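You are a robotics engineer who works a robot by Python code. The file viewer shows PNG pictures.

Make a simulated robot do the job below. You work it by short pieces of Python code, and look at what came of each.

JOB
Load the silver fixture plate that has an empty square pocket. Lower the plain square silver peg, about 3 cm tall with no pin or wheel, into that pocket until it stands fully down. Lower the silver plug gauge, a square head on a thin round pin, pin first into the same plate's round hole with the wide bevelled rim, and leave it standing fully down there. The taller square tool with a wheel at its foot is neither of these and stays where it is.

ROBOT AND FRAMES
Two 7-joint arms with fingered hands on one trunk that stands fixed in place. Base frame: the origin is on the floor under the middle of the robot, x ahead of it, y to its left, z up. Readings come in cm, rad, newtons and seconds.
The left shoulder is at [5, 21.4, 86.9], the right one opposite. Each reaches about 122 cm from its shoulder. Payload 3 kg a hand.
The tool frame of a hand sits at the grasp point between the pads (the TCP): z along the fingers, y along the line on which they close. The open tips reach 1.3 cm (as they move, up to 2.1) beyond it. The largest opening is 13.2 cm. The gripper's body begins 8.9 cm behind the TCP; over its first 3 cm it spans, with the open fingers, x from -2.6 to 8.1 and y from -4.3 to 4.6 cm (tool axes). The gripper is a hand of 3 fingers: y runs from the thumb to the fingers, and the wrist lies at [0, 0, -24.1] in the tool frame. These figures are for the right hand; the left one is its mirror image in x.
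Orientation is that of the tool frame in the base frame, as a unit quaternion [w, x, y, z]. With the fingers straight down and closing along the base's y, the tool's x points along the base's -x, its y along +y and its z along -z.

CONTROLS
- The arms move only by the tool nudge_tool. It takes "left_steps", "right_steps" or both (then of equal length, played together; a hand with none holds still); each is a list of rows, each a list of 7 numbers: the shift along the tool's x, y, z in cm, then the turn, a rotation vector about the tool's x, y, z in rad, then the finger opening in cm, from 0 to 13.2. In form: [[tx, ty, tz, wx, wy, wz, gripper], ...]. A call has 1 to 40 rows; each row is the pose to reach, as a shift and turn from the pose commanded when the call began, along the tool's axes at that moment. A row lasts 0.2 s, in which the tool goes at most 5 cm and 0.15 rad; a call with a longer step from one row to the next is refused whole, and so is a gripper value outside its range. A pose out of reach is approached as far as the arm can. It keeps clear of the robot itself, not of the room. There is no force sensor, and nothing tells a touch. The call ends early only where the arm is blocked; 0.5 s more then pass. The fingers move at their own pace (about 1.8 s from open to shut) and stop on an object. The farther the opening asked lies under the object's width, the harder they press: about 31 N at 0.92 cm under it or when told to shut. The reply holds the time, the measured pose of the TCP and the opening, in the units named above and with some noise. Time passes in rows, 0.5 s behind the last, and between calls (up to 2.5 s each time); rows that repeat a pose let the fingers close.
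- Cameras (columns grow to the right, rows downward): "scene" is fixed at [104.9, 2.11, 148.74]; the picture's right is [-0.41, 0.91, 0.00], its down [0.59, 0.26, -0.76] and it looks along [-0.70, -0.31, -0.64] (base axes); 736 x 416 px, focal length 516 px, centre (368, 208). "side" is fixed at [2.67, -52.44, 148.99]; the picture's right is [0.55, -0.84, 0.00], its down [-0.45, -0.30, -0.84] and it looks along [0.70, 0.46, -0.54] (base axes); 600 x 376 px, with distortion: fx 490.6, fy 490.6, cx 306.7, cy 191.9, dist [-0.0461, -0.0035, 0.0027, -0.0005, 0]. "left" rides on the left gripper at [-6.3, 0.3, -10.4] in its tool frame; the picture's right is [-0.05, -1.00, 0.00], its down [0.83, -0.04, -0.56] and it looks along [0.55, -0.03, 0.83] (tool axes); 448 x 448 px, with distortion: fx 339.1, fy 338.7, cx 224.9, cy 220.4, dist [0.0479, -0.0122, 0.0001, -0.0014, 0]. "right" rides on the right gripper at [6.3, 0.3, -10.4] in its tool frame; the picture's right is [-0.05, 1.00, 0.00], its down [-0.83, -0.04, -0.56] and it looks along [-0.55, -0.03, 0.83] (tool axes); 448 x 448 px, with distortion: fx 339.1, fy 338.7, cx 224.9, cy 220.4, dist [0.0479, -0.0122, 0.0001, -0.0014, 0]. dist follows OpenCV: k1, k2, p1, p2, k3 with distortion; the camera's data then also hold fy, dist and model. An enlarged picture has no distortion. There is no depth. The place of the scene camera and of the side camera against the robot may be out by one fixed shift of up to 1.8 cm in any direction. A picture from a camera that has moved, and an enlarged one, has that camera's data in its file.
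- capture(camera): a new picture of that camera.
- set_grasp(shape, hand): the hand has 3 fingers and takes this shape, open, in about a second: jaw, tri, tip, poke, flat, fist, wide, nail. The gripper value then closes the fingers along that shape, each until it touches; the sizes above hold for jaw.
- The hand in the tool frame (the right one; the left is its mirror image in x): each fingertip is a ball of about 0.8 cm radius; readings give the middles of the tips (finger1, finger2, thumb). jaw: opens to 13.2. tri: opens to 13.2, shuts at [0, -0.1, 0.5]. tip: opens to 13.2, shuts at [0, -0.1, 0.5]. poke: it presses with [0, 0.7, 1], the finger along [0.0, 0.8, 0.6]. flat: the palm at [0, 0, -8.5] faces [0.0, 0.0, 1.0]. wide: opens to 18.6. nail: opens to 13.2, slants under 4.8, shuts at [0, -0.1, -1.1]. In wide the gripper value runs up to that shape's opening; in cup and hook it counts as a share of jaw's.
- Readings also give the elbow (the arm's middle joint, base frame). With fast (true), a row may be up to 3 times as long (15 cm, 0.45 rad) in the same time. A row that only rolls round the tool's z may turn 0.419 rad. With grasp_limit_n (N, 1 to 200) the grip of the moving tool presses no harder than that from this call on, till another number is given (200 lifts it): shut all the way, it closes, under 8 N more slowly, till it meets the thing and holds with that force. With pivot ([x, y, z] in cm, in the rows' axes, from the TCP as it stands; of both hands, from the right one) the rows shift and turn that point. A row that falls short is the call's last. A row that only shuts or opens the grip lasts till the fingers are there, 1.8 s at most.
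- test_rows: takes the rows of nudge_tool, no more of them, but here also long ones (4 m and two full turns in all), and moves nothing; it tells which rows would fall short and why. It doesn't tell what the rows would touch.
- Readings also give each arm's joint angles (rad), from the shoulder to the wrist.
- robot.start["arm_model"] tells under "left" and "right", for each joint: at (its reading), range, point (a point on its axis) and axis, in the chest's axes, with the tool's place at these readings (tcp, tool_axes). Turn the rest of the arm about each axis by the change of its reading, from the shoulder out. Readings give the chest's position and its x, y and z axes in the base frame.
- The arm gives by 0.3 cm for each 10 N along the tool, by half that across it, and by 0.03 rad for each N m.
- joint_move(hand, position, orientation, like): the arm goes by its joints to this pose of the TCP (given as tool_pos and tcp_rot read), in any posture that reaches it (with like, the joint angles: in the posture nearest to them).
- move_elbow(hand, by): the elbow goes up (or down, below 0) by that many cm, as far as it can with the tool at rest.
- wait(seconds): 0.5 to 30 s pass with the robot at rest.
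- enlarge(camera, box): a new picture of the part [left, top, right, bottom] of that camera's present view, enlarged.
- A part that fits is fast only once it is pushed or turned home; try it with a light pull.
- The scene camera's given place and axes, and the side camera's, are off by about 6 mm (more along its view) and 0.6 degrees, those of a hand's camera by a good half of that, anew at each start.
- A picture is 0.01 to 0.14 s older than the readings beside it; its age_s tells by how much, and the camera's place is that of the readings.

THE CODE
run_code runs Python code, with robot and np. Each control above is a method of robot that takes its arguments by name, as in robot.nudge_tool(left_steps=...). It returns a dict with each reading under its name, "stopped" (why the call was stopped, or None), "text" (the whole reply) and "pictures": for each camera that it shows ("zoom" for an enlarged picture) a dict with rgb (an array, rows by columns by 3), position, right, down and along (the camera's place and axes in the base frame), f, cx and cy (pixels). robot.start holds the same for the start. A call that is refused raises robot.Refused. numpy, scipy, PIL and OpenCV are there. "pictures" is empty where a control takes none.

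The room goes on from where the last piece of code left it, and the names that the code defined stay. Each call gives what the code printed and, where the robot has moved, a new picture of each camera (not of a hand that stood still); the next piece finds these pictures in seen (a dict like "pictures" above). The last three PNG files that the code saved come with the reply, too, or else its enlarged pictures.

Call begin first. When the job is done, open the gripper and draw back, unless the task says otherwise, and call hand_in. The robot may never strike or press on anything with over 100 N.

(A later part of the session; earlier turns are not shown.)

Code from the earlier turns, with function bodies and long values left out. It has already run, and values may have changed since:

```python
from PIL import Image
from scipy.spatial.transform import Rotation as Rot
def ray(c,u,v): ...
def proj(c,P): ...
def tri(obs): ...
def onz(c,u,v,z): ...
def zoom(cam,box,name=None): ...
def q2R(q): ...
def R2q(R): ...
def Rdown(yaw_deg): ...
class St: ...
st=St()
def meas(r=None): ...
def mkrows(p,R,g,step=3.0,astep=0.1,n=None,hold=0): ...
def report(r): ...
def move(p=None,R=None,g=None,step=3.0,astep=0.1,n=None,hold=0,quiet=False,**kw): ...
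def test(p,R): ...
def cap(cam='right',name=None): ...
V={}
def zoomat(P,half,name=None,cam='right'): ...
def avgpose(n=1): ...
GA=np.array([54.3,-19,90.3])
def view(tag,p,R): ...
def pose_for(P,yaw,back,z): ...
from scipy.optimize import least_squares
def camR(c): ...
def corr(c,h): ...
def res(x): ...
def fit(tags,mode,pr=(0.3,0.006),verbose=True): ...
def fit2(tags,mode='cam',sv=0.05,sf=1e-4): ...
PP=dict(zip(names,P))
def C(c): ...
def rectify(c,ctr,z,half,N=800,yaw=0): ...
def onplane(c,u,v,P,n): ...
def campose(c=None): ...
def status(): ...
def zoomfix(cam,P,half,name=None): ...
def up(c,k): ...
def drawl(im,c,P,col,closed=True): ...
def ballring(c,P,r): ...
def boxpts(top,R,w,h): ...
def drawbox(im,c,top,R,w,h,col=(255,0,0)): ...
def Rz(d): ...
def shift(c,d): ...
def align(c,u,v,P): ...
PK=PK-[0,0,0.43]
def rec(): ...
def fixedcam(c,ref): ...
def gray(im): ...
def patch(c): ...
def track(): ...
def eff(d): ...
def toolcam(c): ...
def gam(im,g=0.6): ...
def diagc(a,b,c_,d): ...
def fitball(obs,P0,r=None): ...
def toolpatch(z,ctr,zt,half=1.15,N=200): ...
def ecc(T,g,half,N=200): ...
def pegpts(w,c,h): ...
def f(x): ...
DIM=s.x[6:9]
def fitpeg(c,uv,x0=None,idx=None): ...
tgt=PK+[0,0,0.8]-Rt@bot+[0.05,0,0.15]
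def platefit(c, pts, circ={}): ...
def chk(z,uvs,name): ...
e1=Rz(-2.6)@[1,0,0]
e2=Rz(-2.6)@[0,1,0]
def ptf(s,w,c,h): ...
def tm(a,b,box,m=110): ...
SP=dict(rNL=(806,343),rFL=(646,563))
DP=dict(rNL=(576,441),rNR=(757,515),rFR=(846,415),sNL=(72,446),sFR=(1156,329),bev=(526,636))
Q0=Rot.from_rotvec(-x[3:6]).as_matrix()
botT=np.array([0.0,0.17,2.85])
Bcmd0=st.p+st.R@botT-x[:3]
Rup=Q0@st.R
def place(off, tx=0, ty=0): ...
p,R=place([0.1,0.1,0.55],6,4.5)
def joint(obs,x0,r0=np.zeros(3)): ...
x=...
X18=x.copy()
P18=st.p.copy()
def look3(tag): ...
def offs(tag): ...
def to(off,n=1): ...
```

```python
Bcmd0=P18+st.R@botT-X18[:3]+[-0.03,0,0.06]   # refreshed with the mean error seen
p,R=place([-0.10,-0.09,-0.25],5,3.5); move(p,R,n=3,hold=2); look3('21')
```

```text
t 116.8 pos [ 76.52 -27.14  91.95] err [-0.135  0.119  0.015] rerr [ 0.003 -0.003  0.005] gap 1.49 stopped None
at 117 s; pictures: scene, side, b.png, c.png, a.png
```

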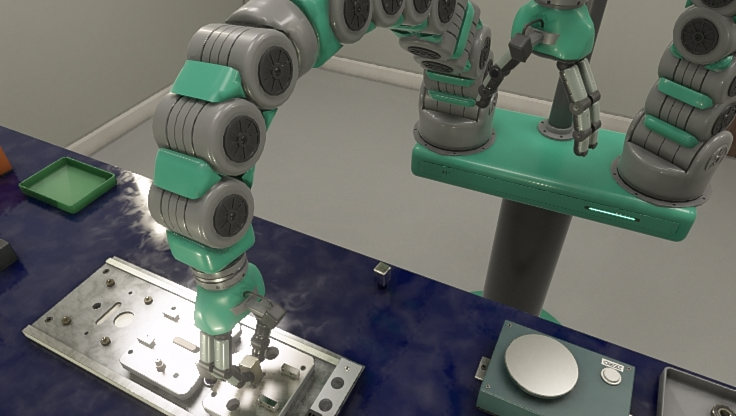

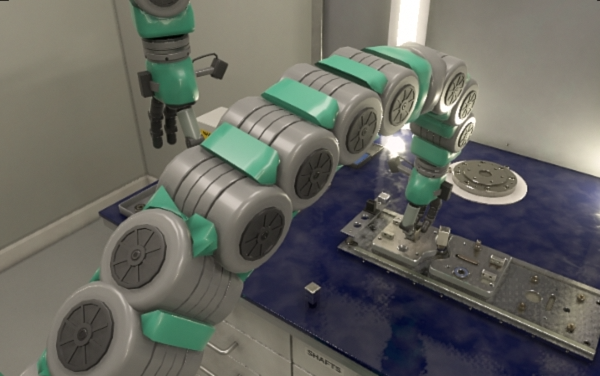

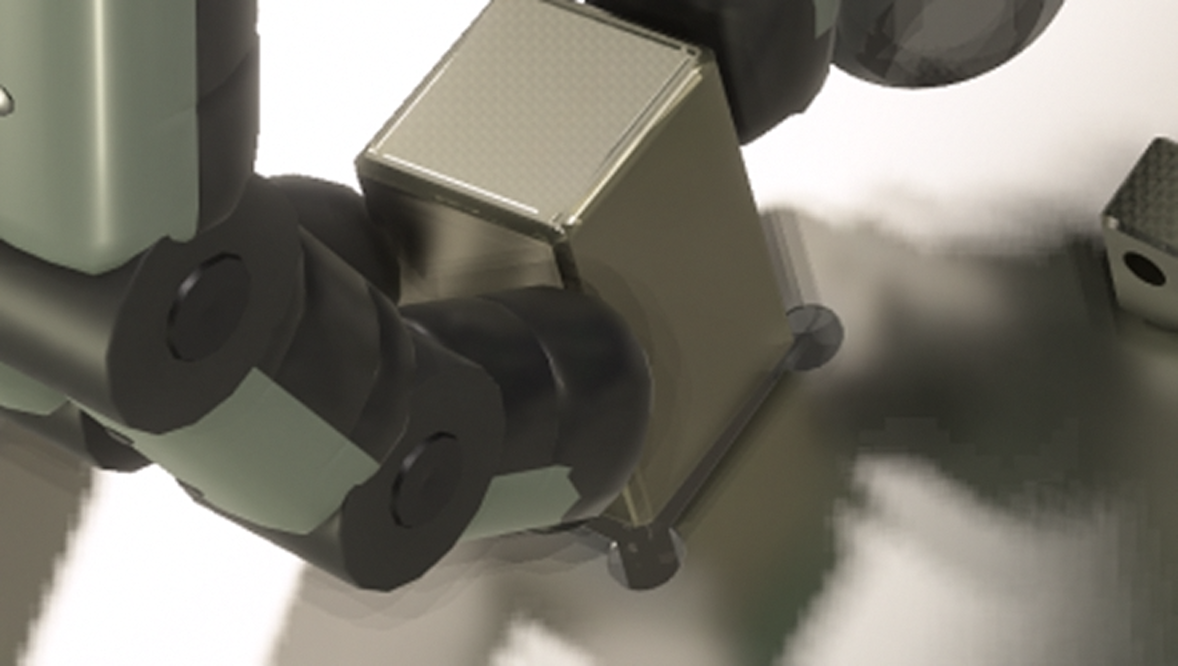

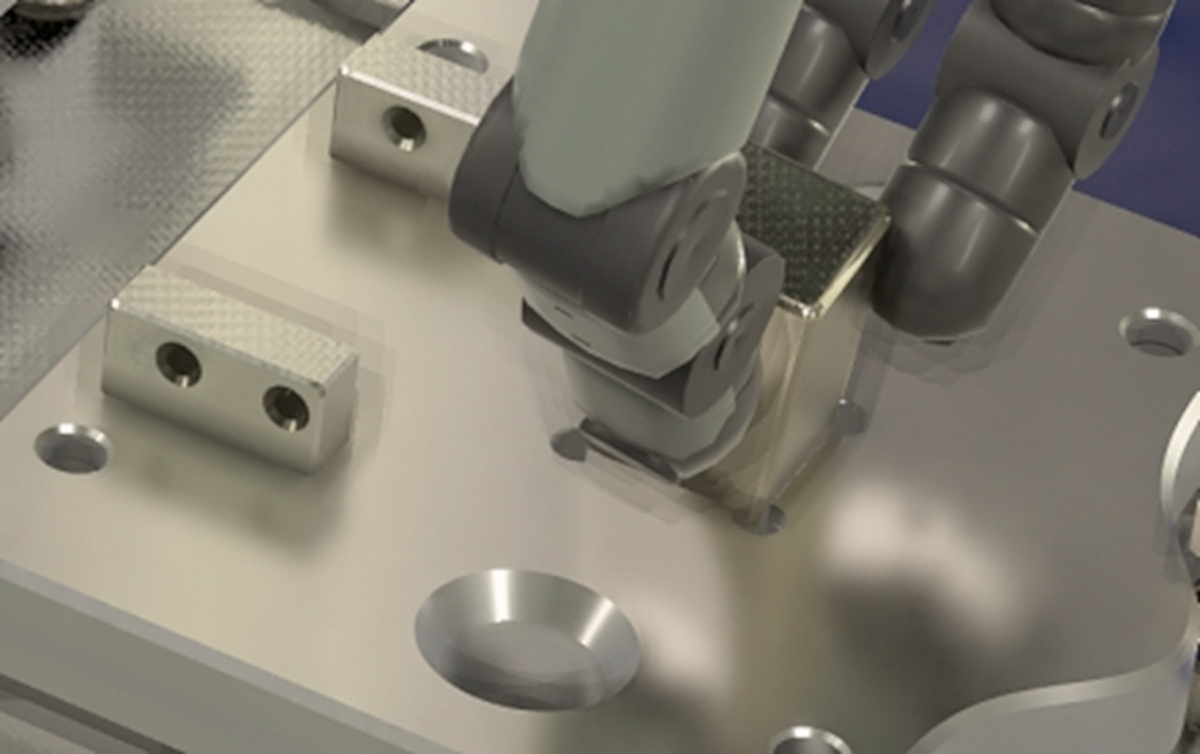

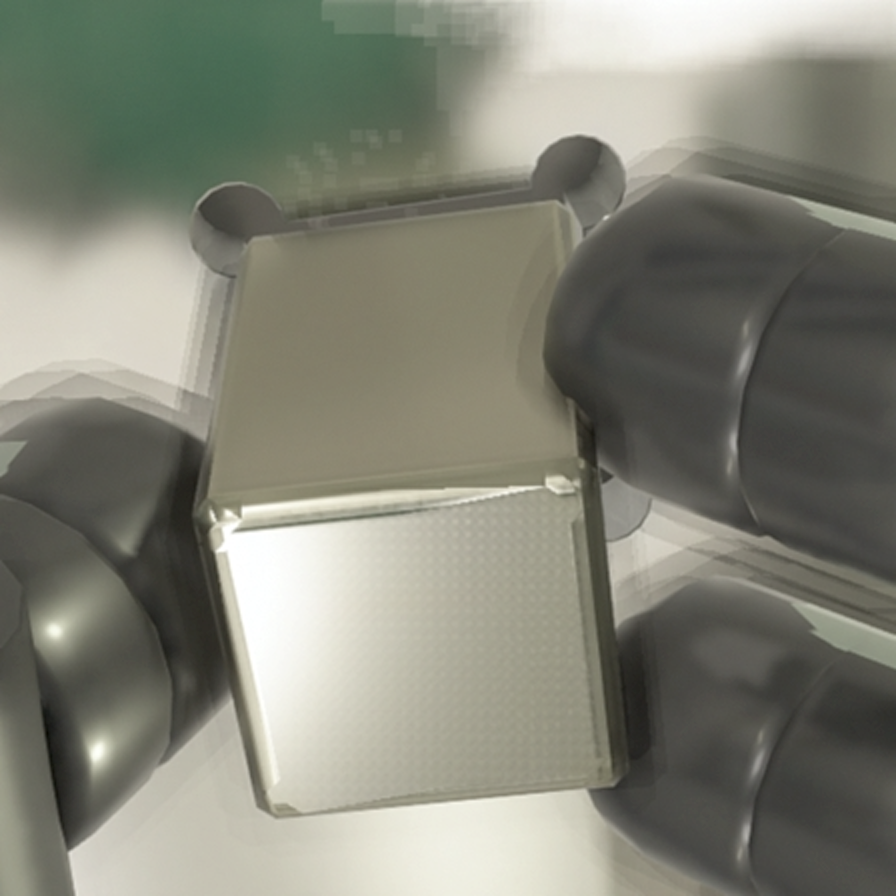

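```python
DP2={k:(u+1,v+3) for k,(u,v) in DP.items()}; SP2=dict(rNL=(807,337),rFL=(647,557))
x=joint([(C(V['h21']),dict(rNL=(237,229),rFL=(579,182)),[('w,-v,b',(252,239)),('w,v,b',(558,200)),('w,-v,c',(211,494)),('w,v,c',(578,458)),('-w,-v,c',(274,816)),('-w,v,c',(613,787))],0.012),
 (V['s21'],SP2,[('w,-v,b',(793,346)),('w,-v,c',(714,56)),('-v,w,c',(355,163)),('v,w,c',(551,245)),('w,v,c',(573,240)),('w,v,b',(650,524)),('v,w,b',(629,526))],0.025),
 (V['d21'],DP2,[('-m,-m,c',(805,320)),('-w,v,c',(892,220))],0.03)],[0,0,0],np.radians([6,-4.5,0]))
p,R=place([-0.06,-0.06,-0.33],2,1); move(p,R,n=4,hold=2); look3('22')
```

```text
bottom-pocket [-0.011  0.014 -0.102] rot deg [ 7.227 -6.036  0.403] dims [0.959 0.085 3.174] cost 13.35021650212605 maxres 1.4985917039856724
t 118.1 pos [ 76.71 -27.08  91.64] err [-0.115  0.007 -0.242] rerr [ 0.003 -0.001  0.003] gap 1.49 stopped None
at 118 s; pictures: scene, right, side, b.png, c.png, a.png
```

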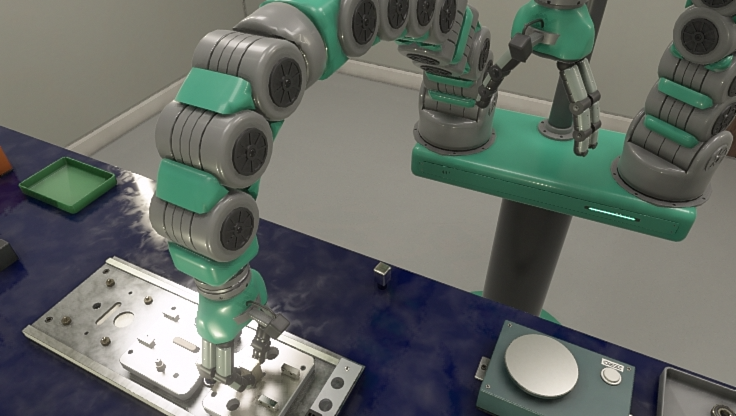

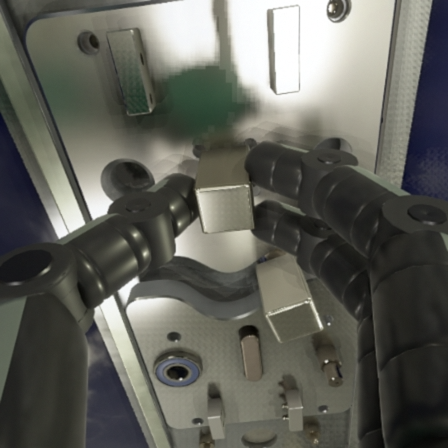

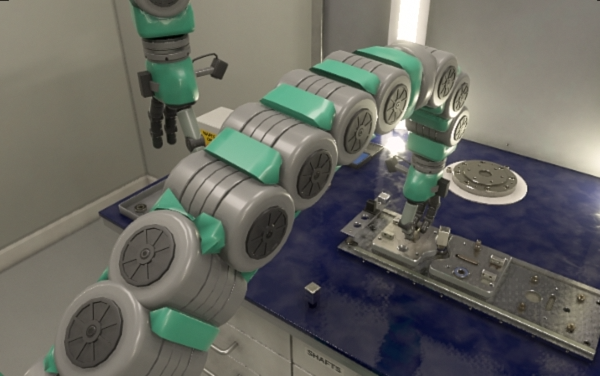

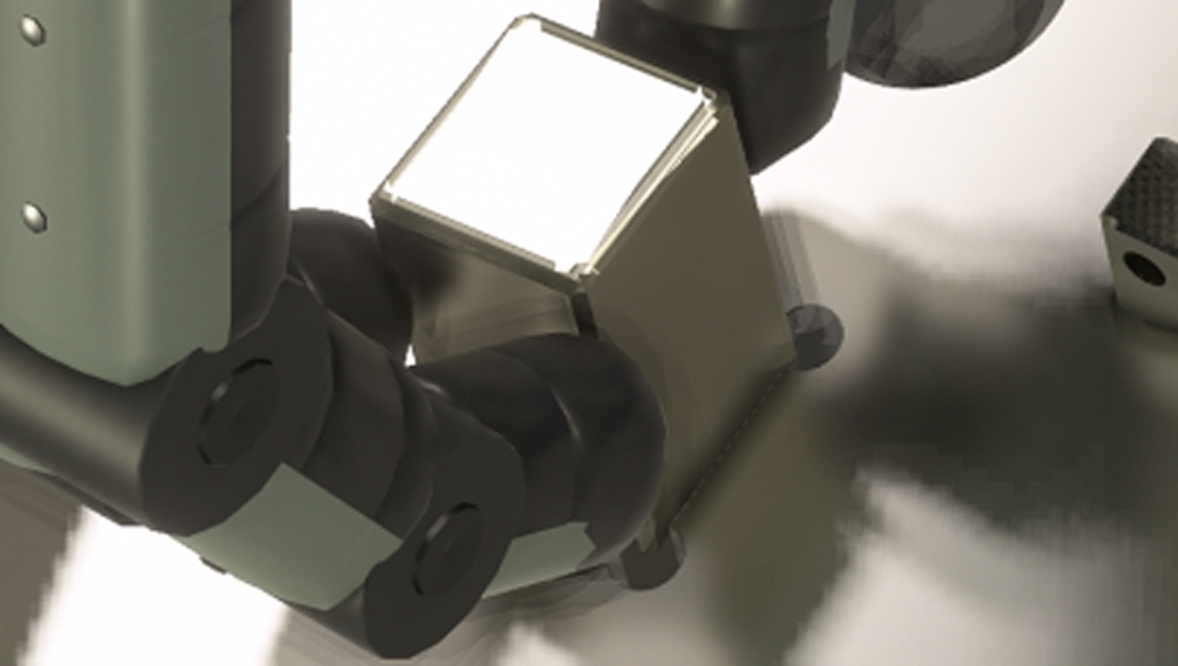

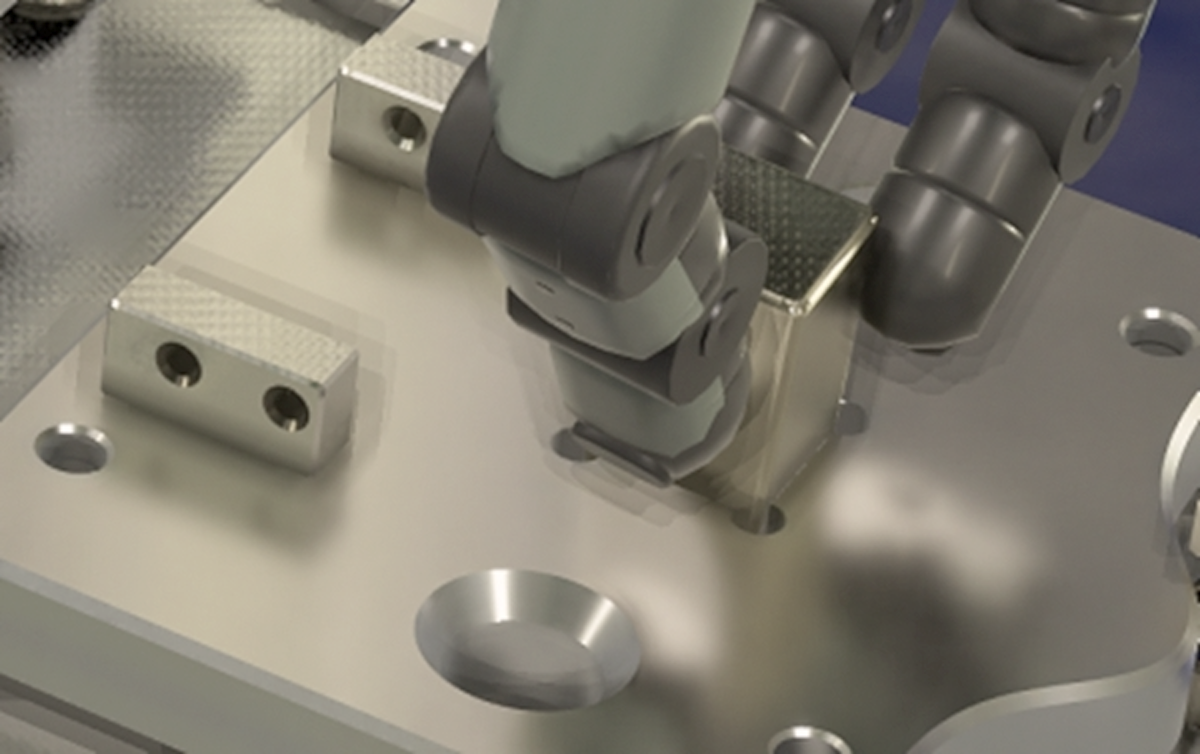

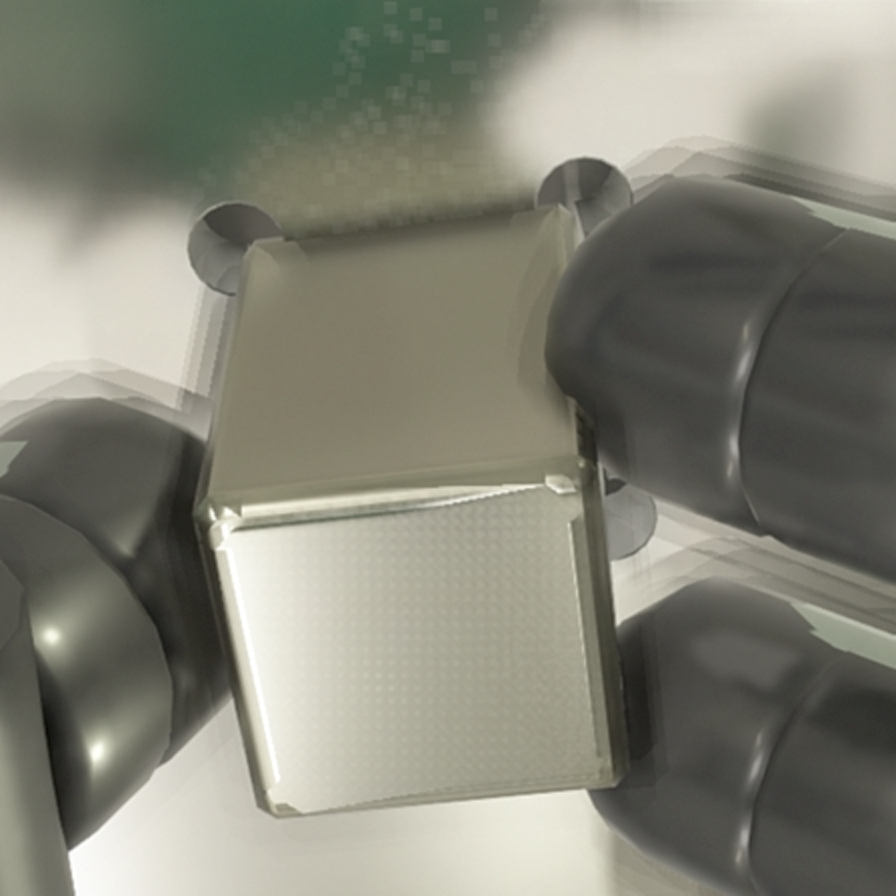

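```python
p,R=place([-0.07,-0.06,-0.45],-1.5,-1.7); move(p,R,n=4,hold=1)
p,R=place([-0.07,-0.06,-0.8],-1.5,-1.7); move(p,R,n=3,hold=2); look3('23')
```

```text
t 119.3 pos [ 76.92 -26.98  91.38] err [-0.037 -0.06  -0.396] rerr [ 0.005 -0.002  0.001] gap 1.49 stopped None
t 120.3 pos [ 76.83 -26.91  91.28] err [-0.127  0.01  -0.146] rerr [ 0.003 -0.003  0.001] gap 1.49 stopped None
at 120 s; pictures: scene, right, side, b.png, c.png, a.png
```

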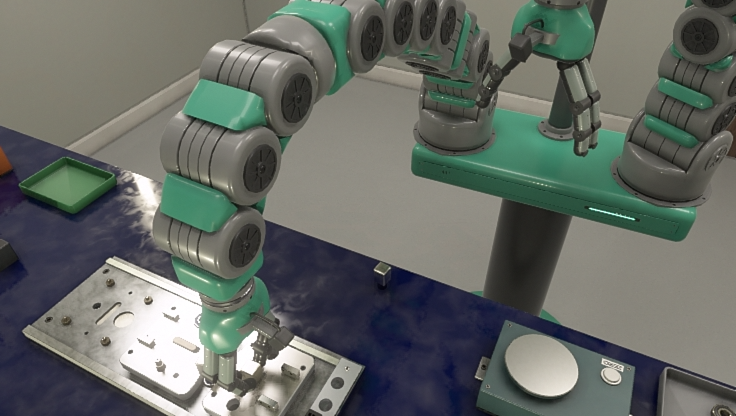

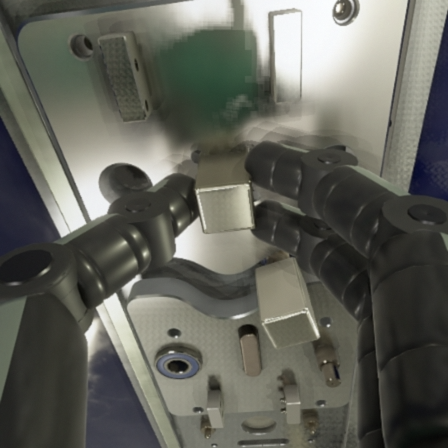

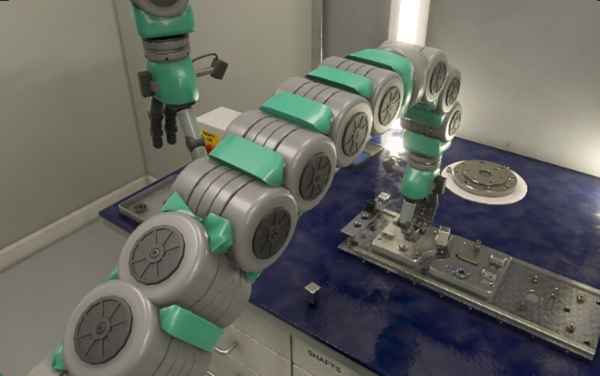

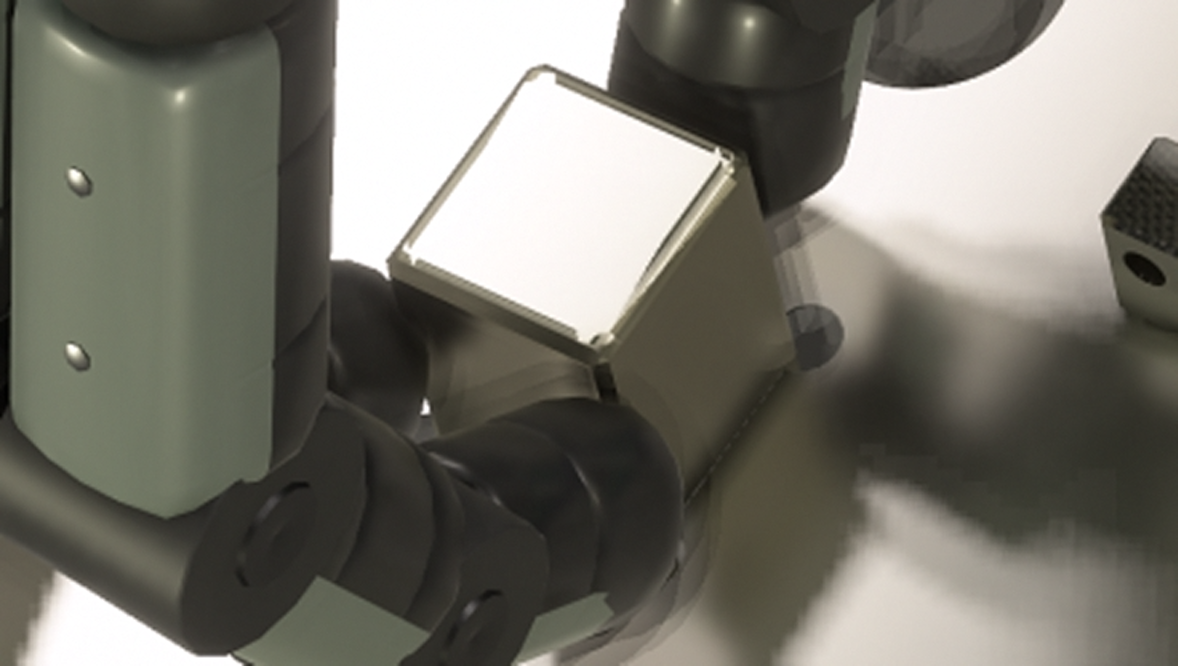

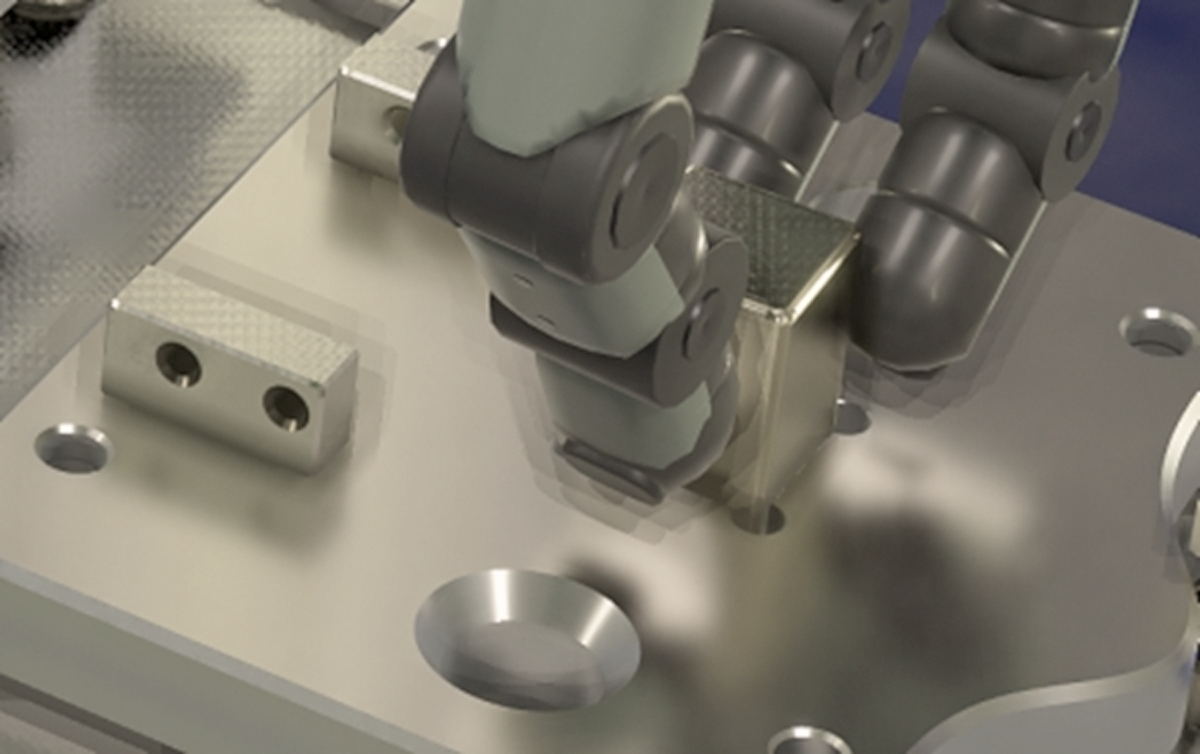

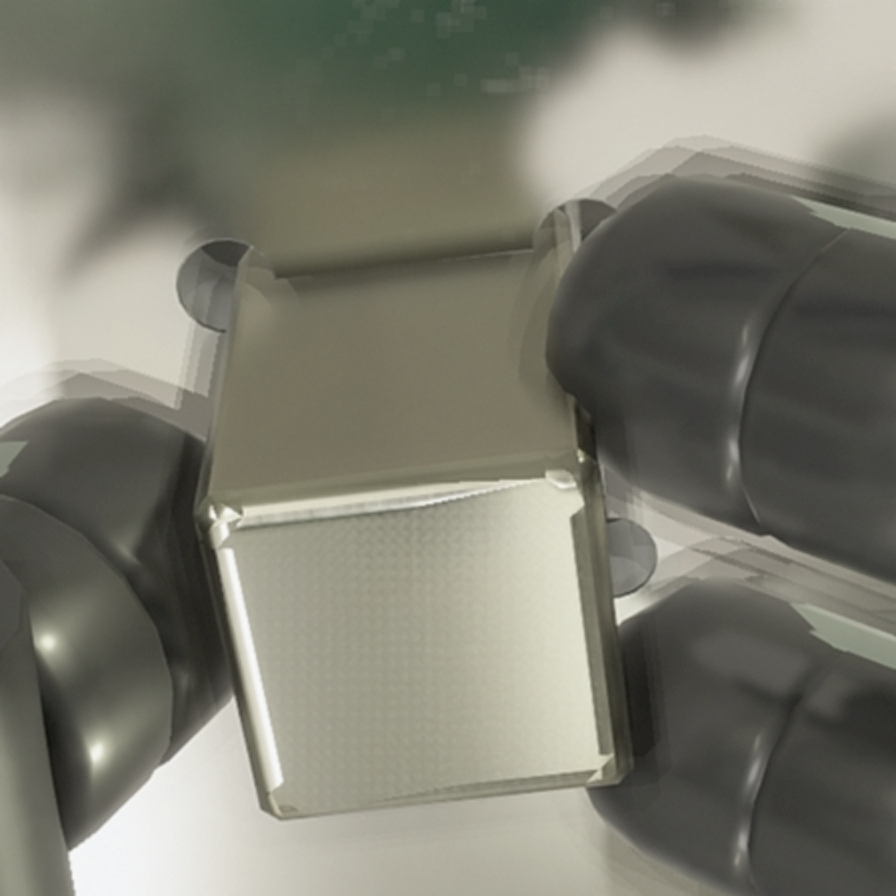

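```python
def topshift(a,b):
    ds,m1=tm(V['s'+a]['rgb'],V['s'+b]['rgb'],(385,60,750,365),60); dd,m2=tm(V['d'+a]['rgb'],V['d'+b]['rgb'],(750,200,865,340),60)
    dh,m3=tm(V['d'+a]['rgb'],V['d'+b]['rgb'],(400,50,720,400),60)
    print('peg top px',ds,dd,'hand px',dh,np.round([m1,m2,m3],2))
move(st.p+[0,0,-0.2],n=2,hold=2); look3('24'); topshift('23','24')
move(st.p+[0,0,-0.17],n=2,hold=2); look3('25'); topshift('23','25')
```

```text
t 121.2 pos [ 76.8  -26.82  91.13] err [-0.157  0.1   -0.096] rerr [ 0.003 -0.003  0.001] gap 1.49 stopped None
peg top px [ 3. 12.] [-1. 11.] hand px [-1. 12.] [0.99 0.95 0.94]
t 122.1 pos [ 76.81 -26.82  91.08] err [-0.147  0.1    0.024] rerr [ 0.003 -0.003  0.001] gap 1.5 stopped None
peg top px [ 2. 14.] [-1. 11.] hand px [-1. 16.] [0.98 0.95 0.93]
at 122 s; pictures: scene, side, b.png, c.png, a.png
```

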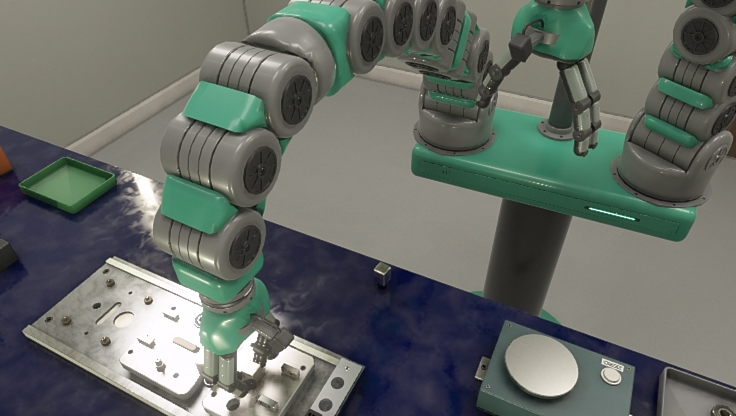

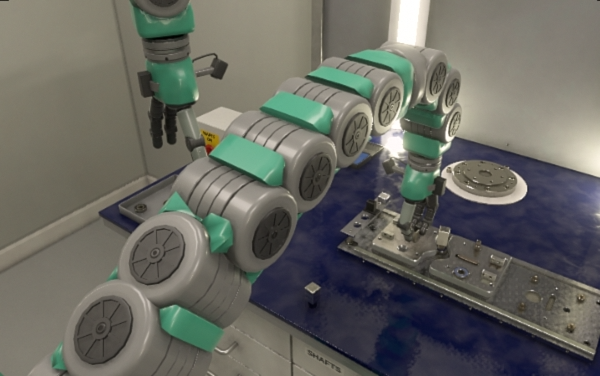

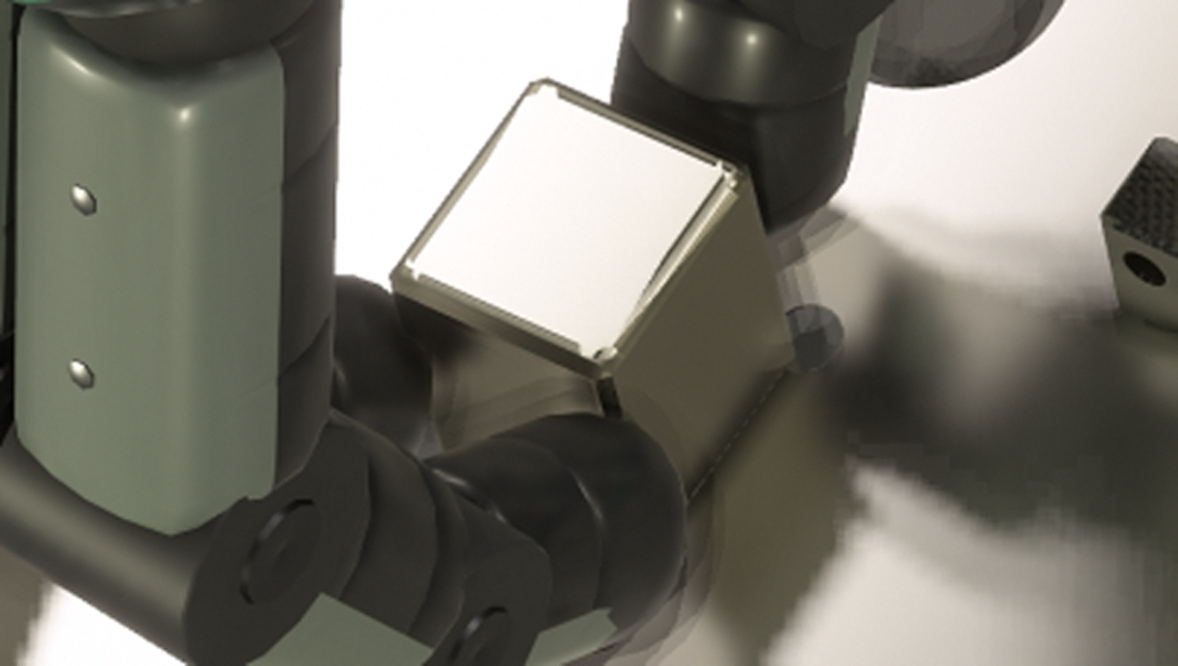

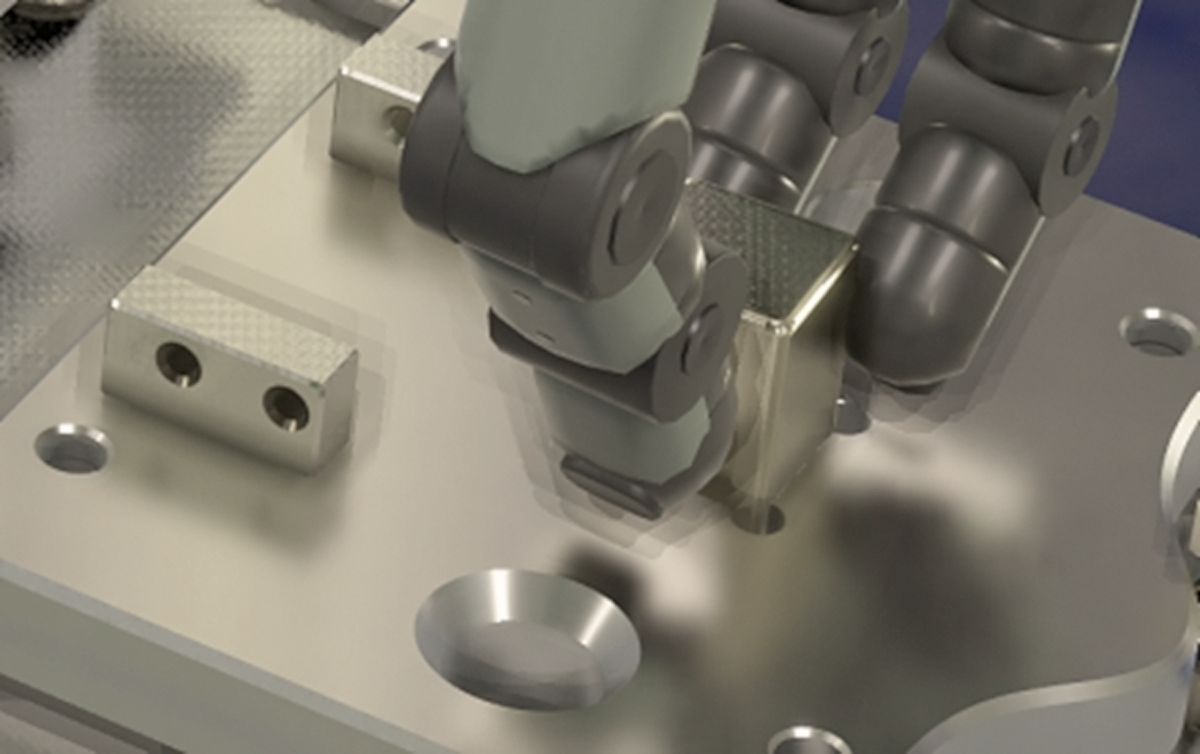

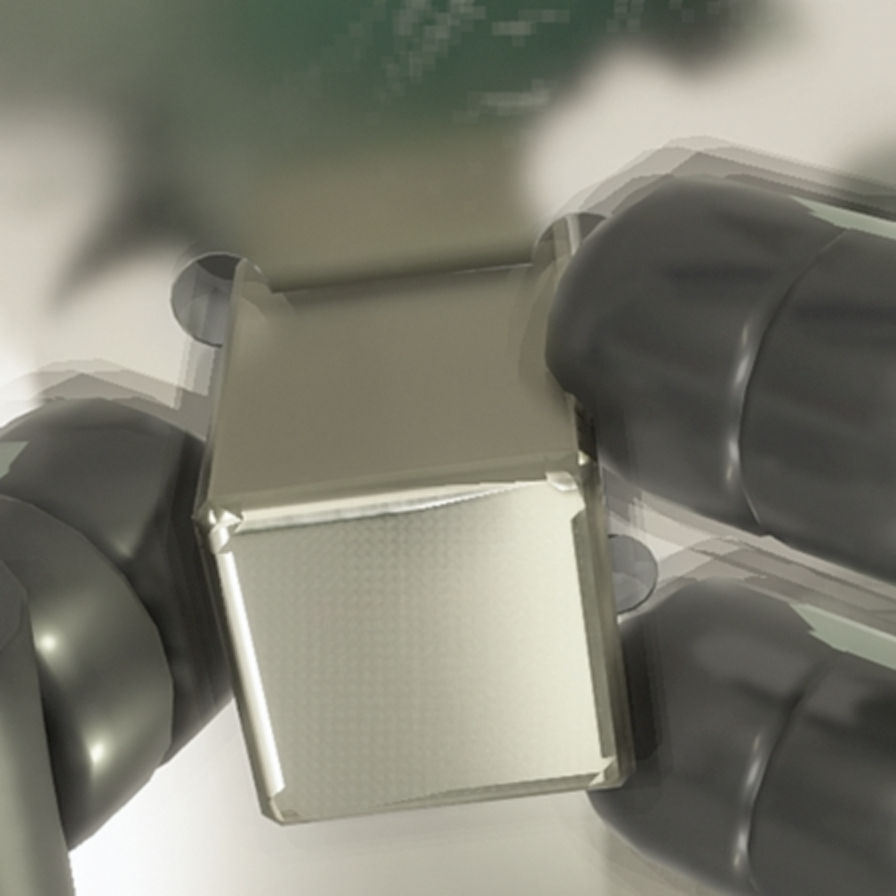

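```python
move(st.p+[0,0,0.1],n=1,quiet=True)
move(g=2.6,hold=1); move(g=3.4,hold=1); look3('26'); topshift('23','26')
move(st.p+[0,0,3],step=0.7); move(st.p+[0,0,5],Rdown(-92.6),step=2,hold=1); look3('27'); topshift('23','27')
V['e1']=up(zoomat(PK,100),2); Image.fromarray(V['e1']['rgb']).save('a.png')
```

```text
t 123.9 pos [ 76.8  -26.82  91.08] err [-0.157  0.1   -0.076] rerr [ 0.003 -0.003  0.001] gap 2.61 stopped None
t 124.7 pos [ 76.8  -26.82  91.08] err [-0.157  0.1   -0.076] rerr [ 0.003 -0.003  0.001] gap 3.46 stopped None
peg top px [ 2. 13.] [-1. 11.] hand px [-38.  27.] [0.88 0.79 0.42]
t 126.2 pos [ 76.79 -26.93  94.09] err [-0.167 -0.01  -0.066] rerr [ 0.003 -0.003  0.001] gap 3.5 stopped None
t 127.2 pos [ 76.94 -26.7   98.98] err [-0.017  0.22  -0.176] rerr [-0.002 -0.004 -0.003] gap 3.5 stopped None
peg top px [ 2. 13.] [-1. 11.] hand px [  0. -11.] [0.82 0.72 0.11]
at 127 s; pictures: scene, right, side, b.png, c.png, a.png
```

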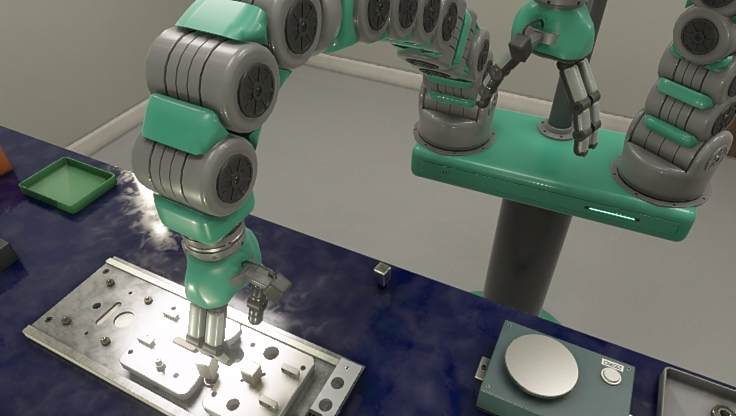

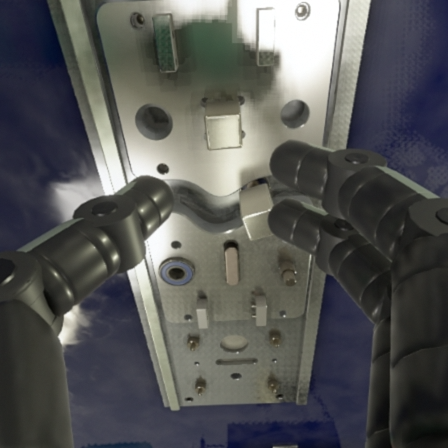

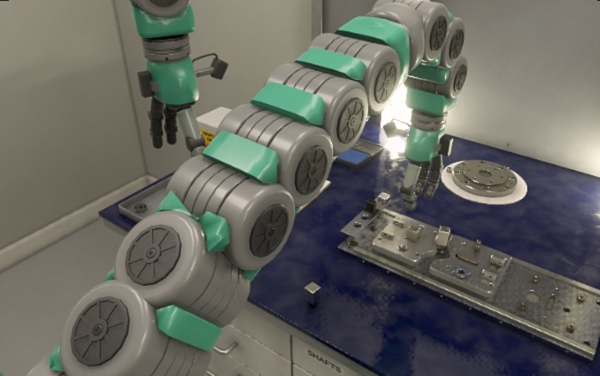

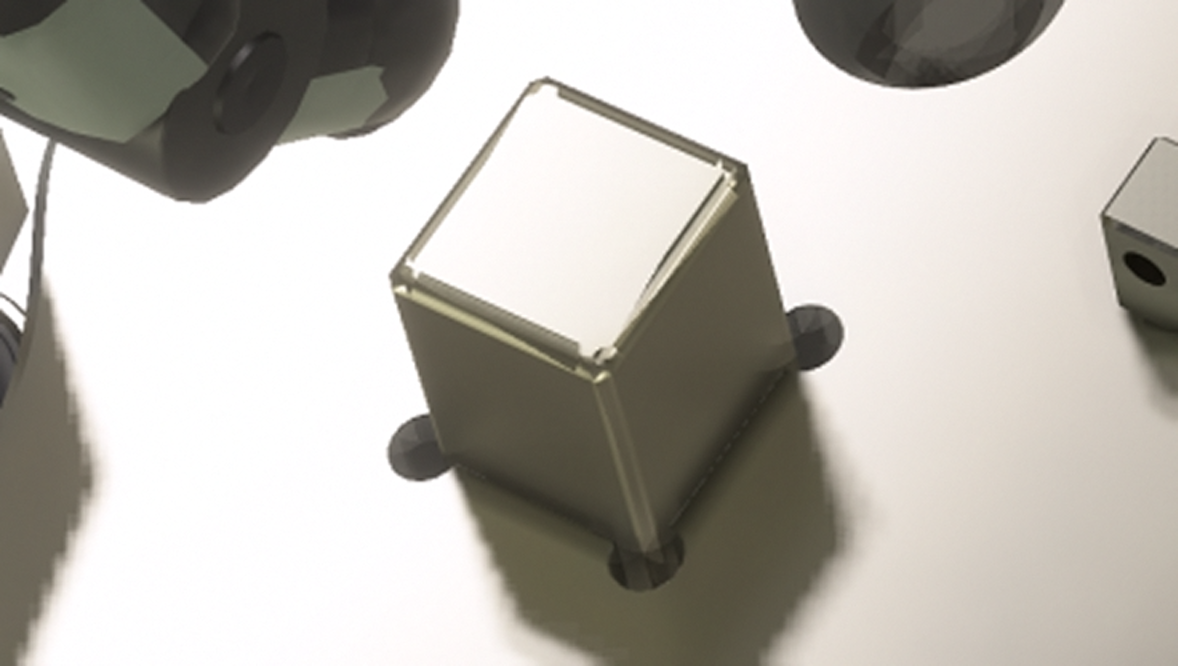

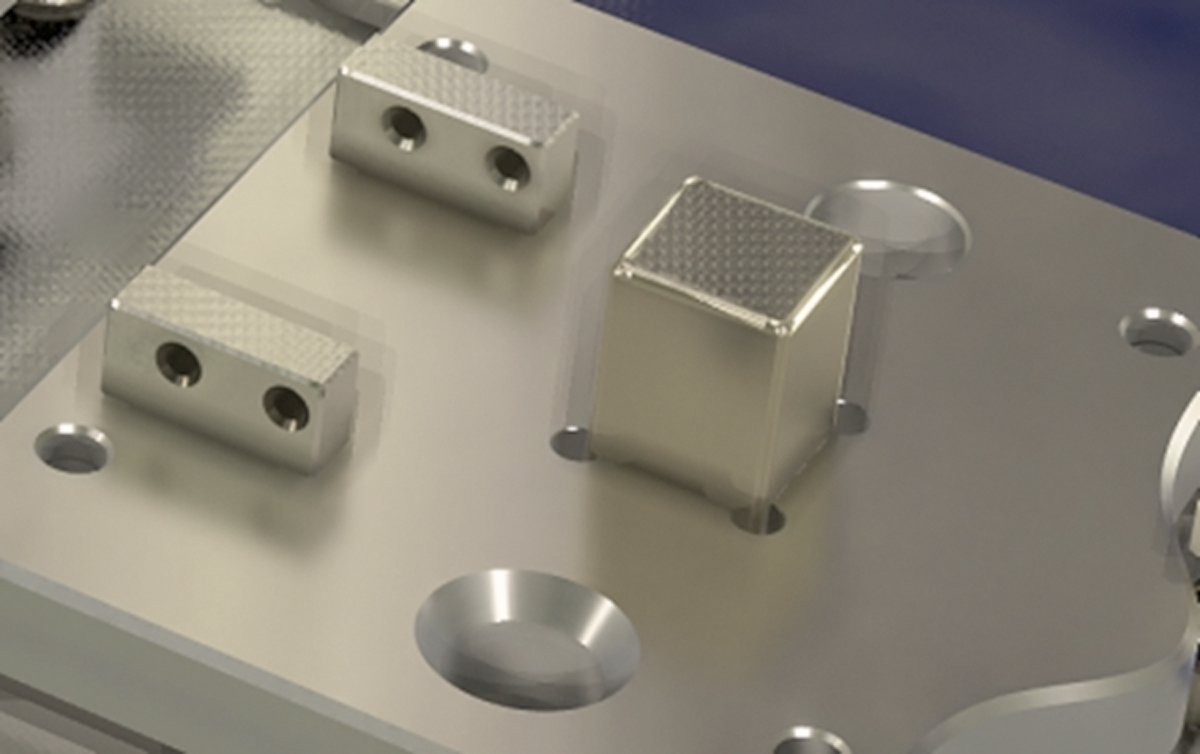

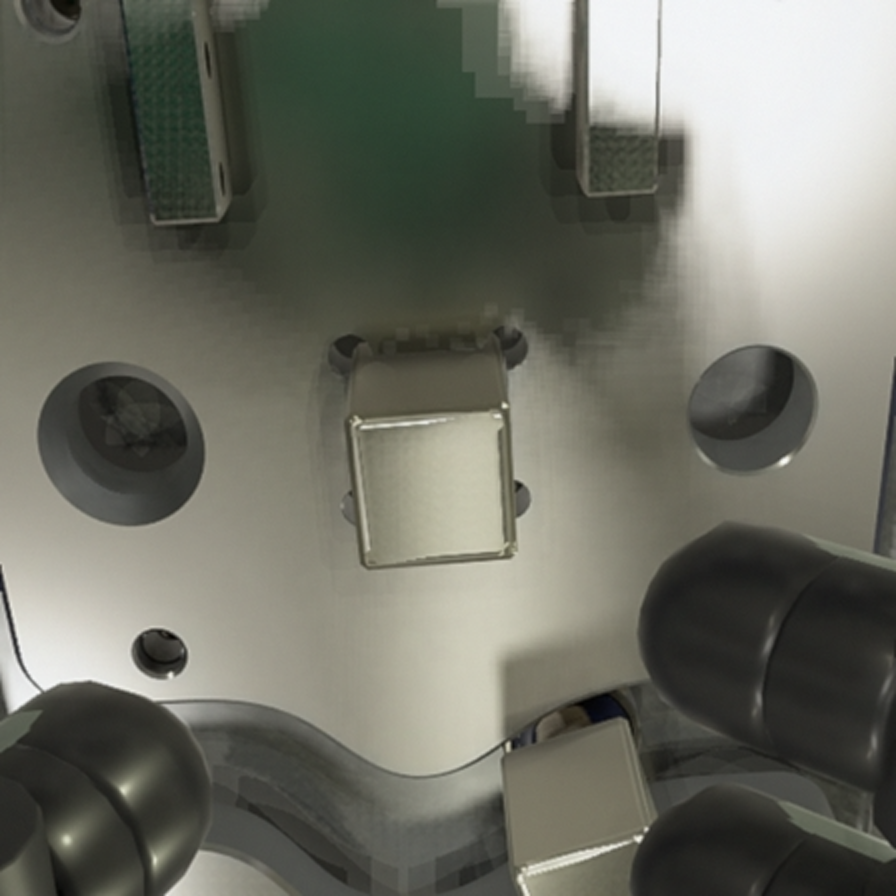

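```python
move([68,-24,101],Rdown(-45),g=4.0,step=2.5)
move([49,-19,98],Rdown(-5),step=2.5,hold=2); c=status()
V['ga1']=up(zoomat(GA-[0,0,1.5],45),2)
move([54.3,-18.6,96],Rdown(-5),step=2,hold=2); c=status()
V['ga2']=up(zoomat(GA-[0,0,1.5],55),2)
Image.fromarray(gam(np.hstack([V['ga1']['rgb'],V['ga2']['rgb']]),0.6)).save('a.png')
V['gas']=up(zoomfix('scene',GA-[0,0,2],19),1.6); V['gad']=up(zoom('side',[283,275,343,313]),2)
Image.fromarray(gam(V['gas']['rgb'],0.55)).save('b.png');Image.fromarray(gam(V['gad']['rgb'],0.55)).save('c.png')
```

```text
t 129.5 pos [ 68.06 -23.91 100.85] err [ 0.06  0.09 -0.15] rerr [ 0.    -0.004  0.004] gap 4.01 stopped None
t 131.6 pos [ 48.73 -19.06  97.97] err [-0.27 -0.06 -0.03] rerr [-0.    -0.002  0.001] gap 4.01 stopped None
cmd [ 49. -19.  98.] camtool [ 48.791 -19.183  97.891] read [ 48.73 -19.06  97.97] rerr [ 0.001 -0.002  0.003] tips [[1.25, 2.76, 0.55], [-1.26, 2.91, 0.59], [0.02, -2.82, 0.39]] gap 4.01
t 132.7 pos [ 54.19 -18.57  95.92] err [-0.11  0.03 -0.08] rerr [ 0.     0.002 -0.001] gap 4.01 stopped None
cmd [ 54.3 -18.6  96. ] camtool [ 54.27  -18.525  95.902] read [ 54.19 -18.57  95.92] rerr [-0.     0.003  0.001] tips [[1.25, 2.76, 0.55], [-1.26, 2.91, 0.59], [0.02, -2.82, 0.39]] gap 4.01
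at 133 s; pictures: scene, right, side, a.png, b.png, c.png
```

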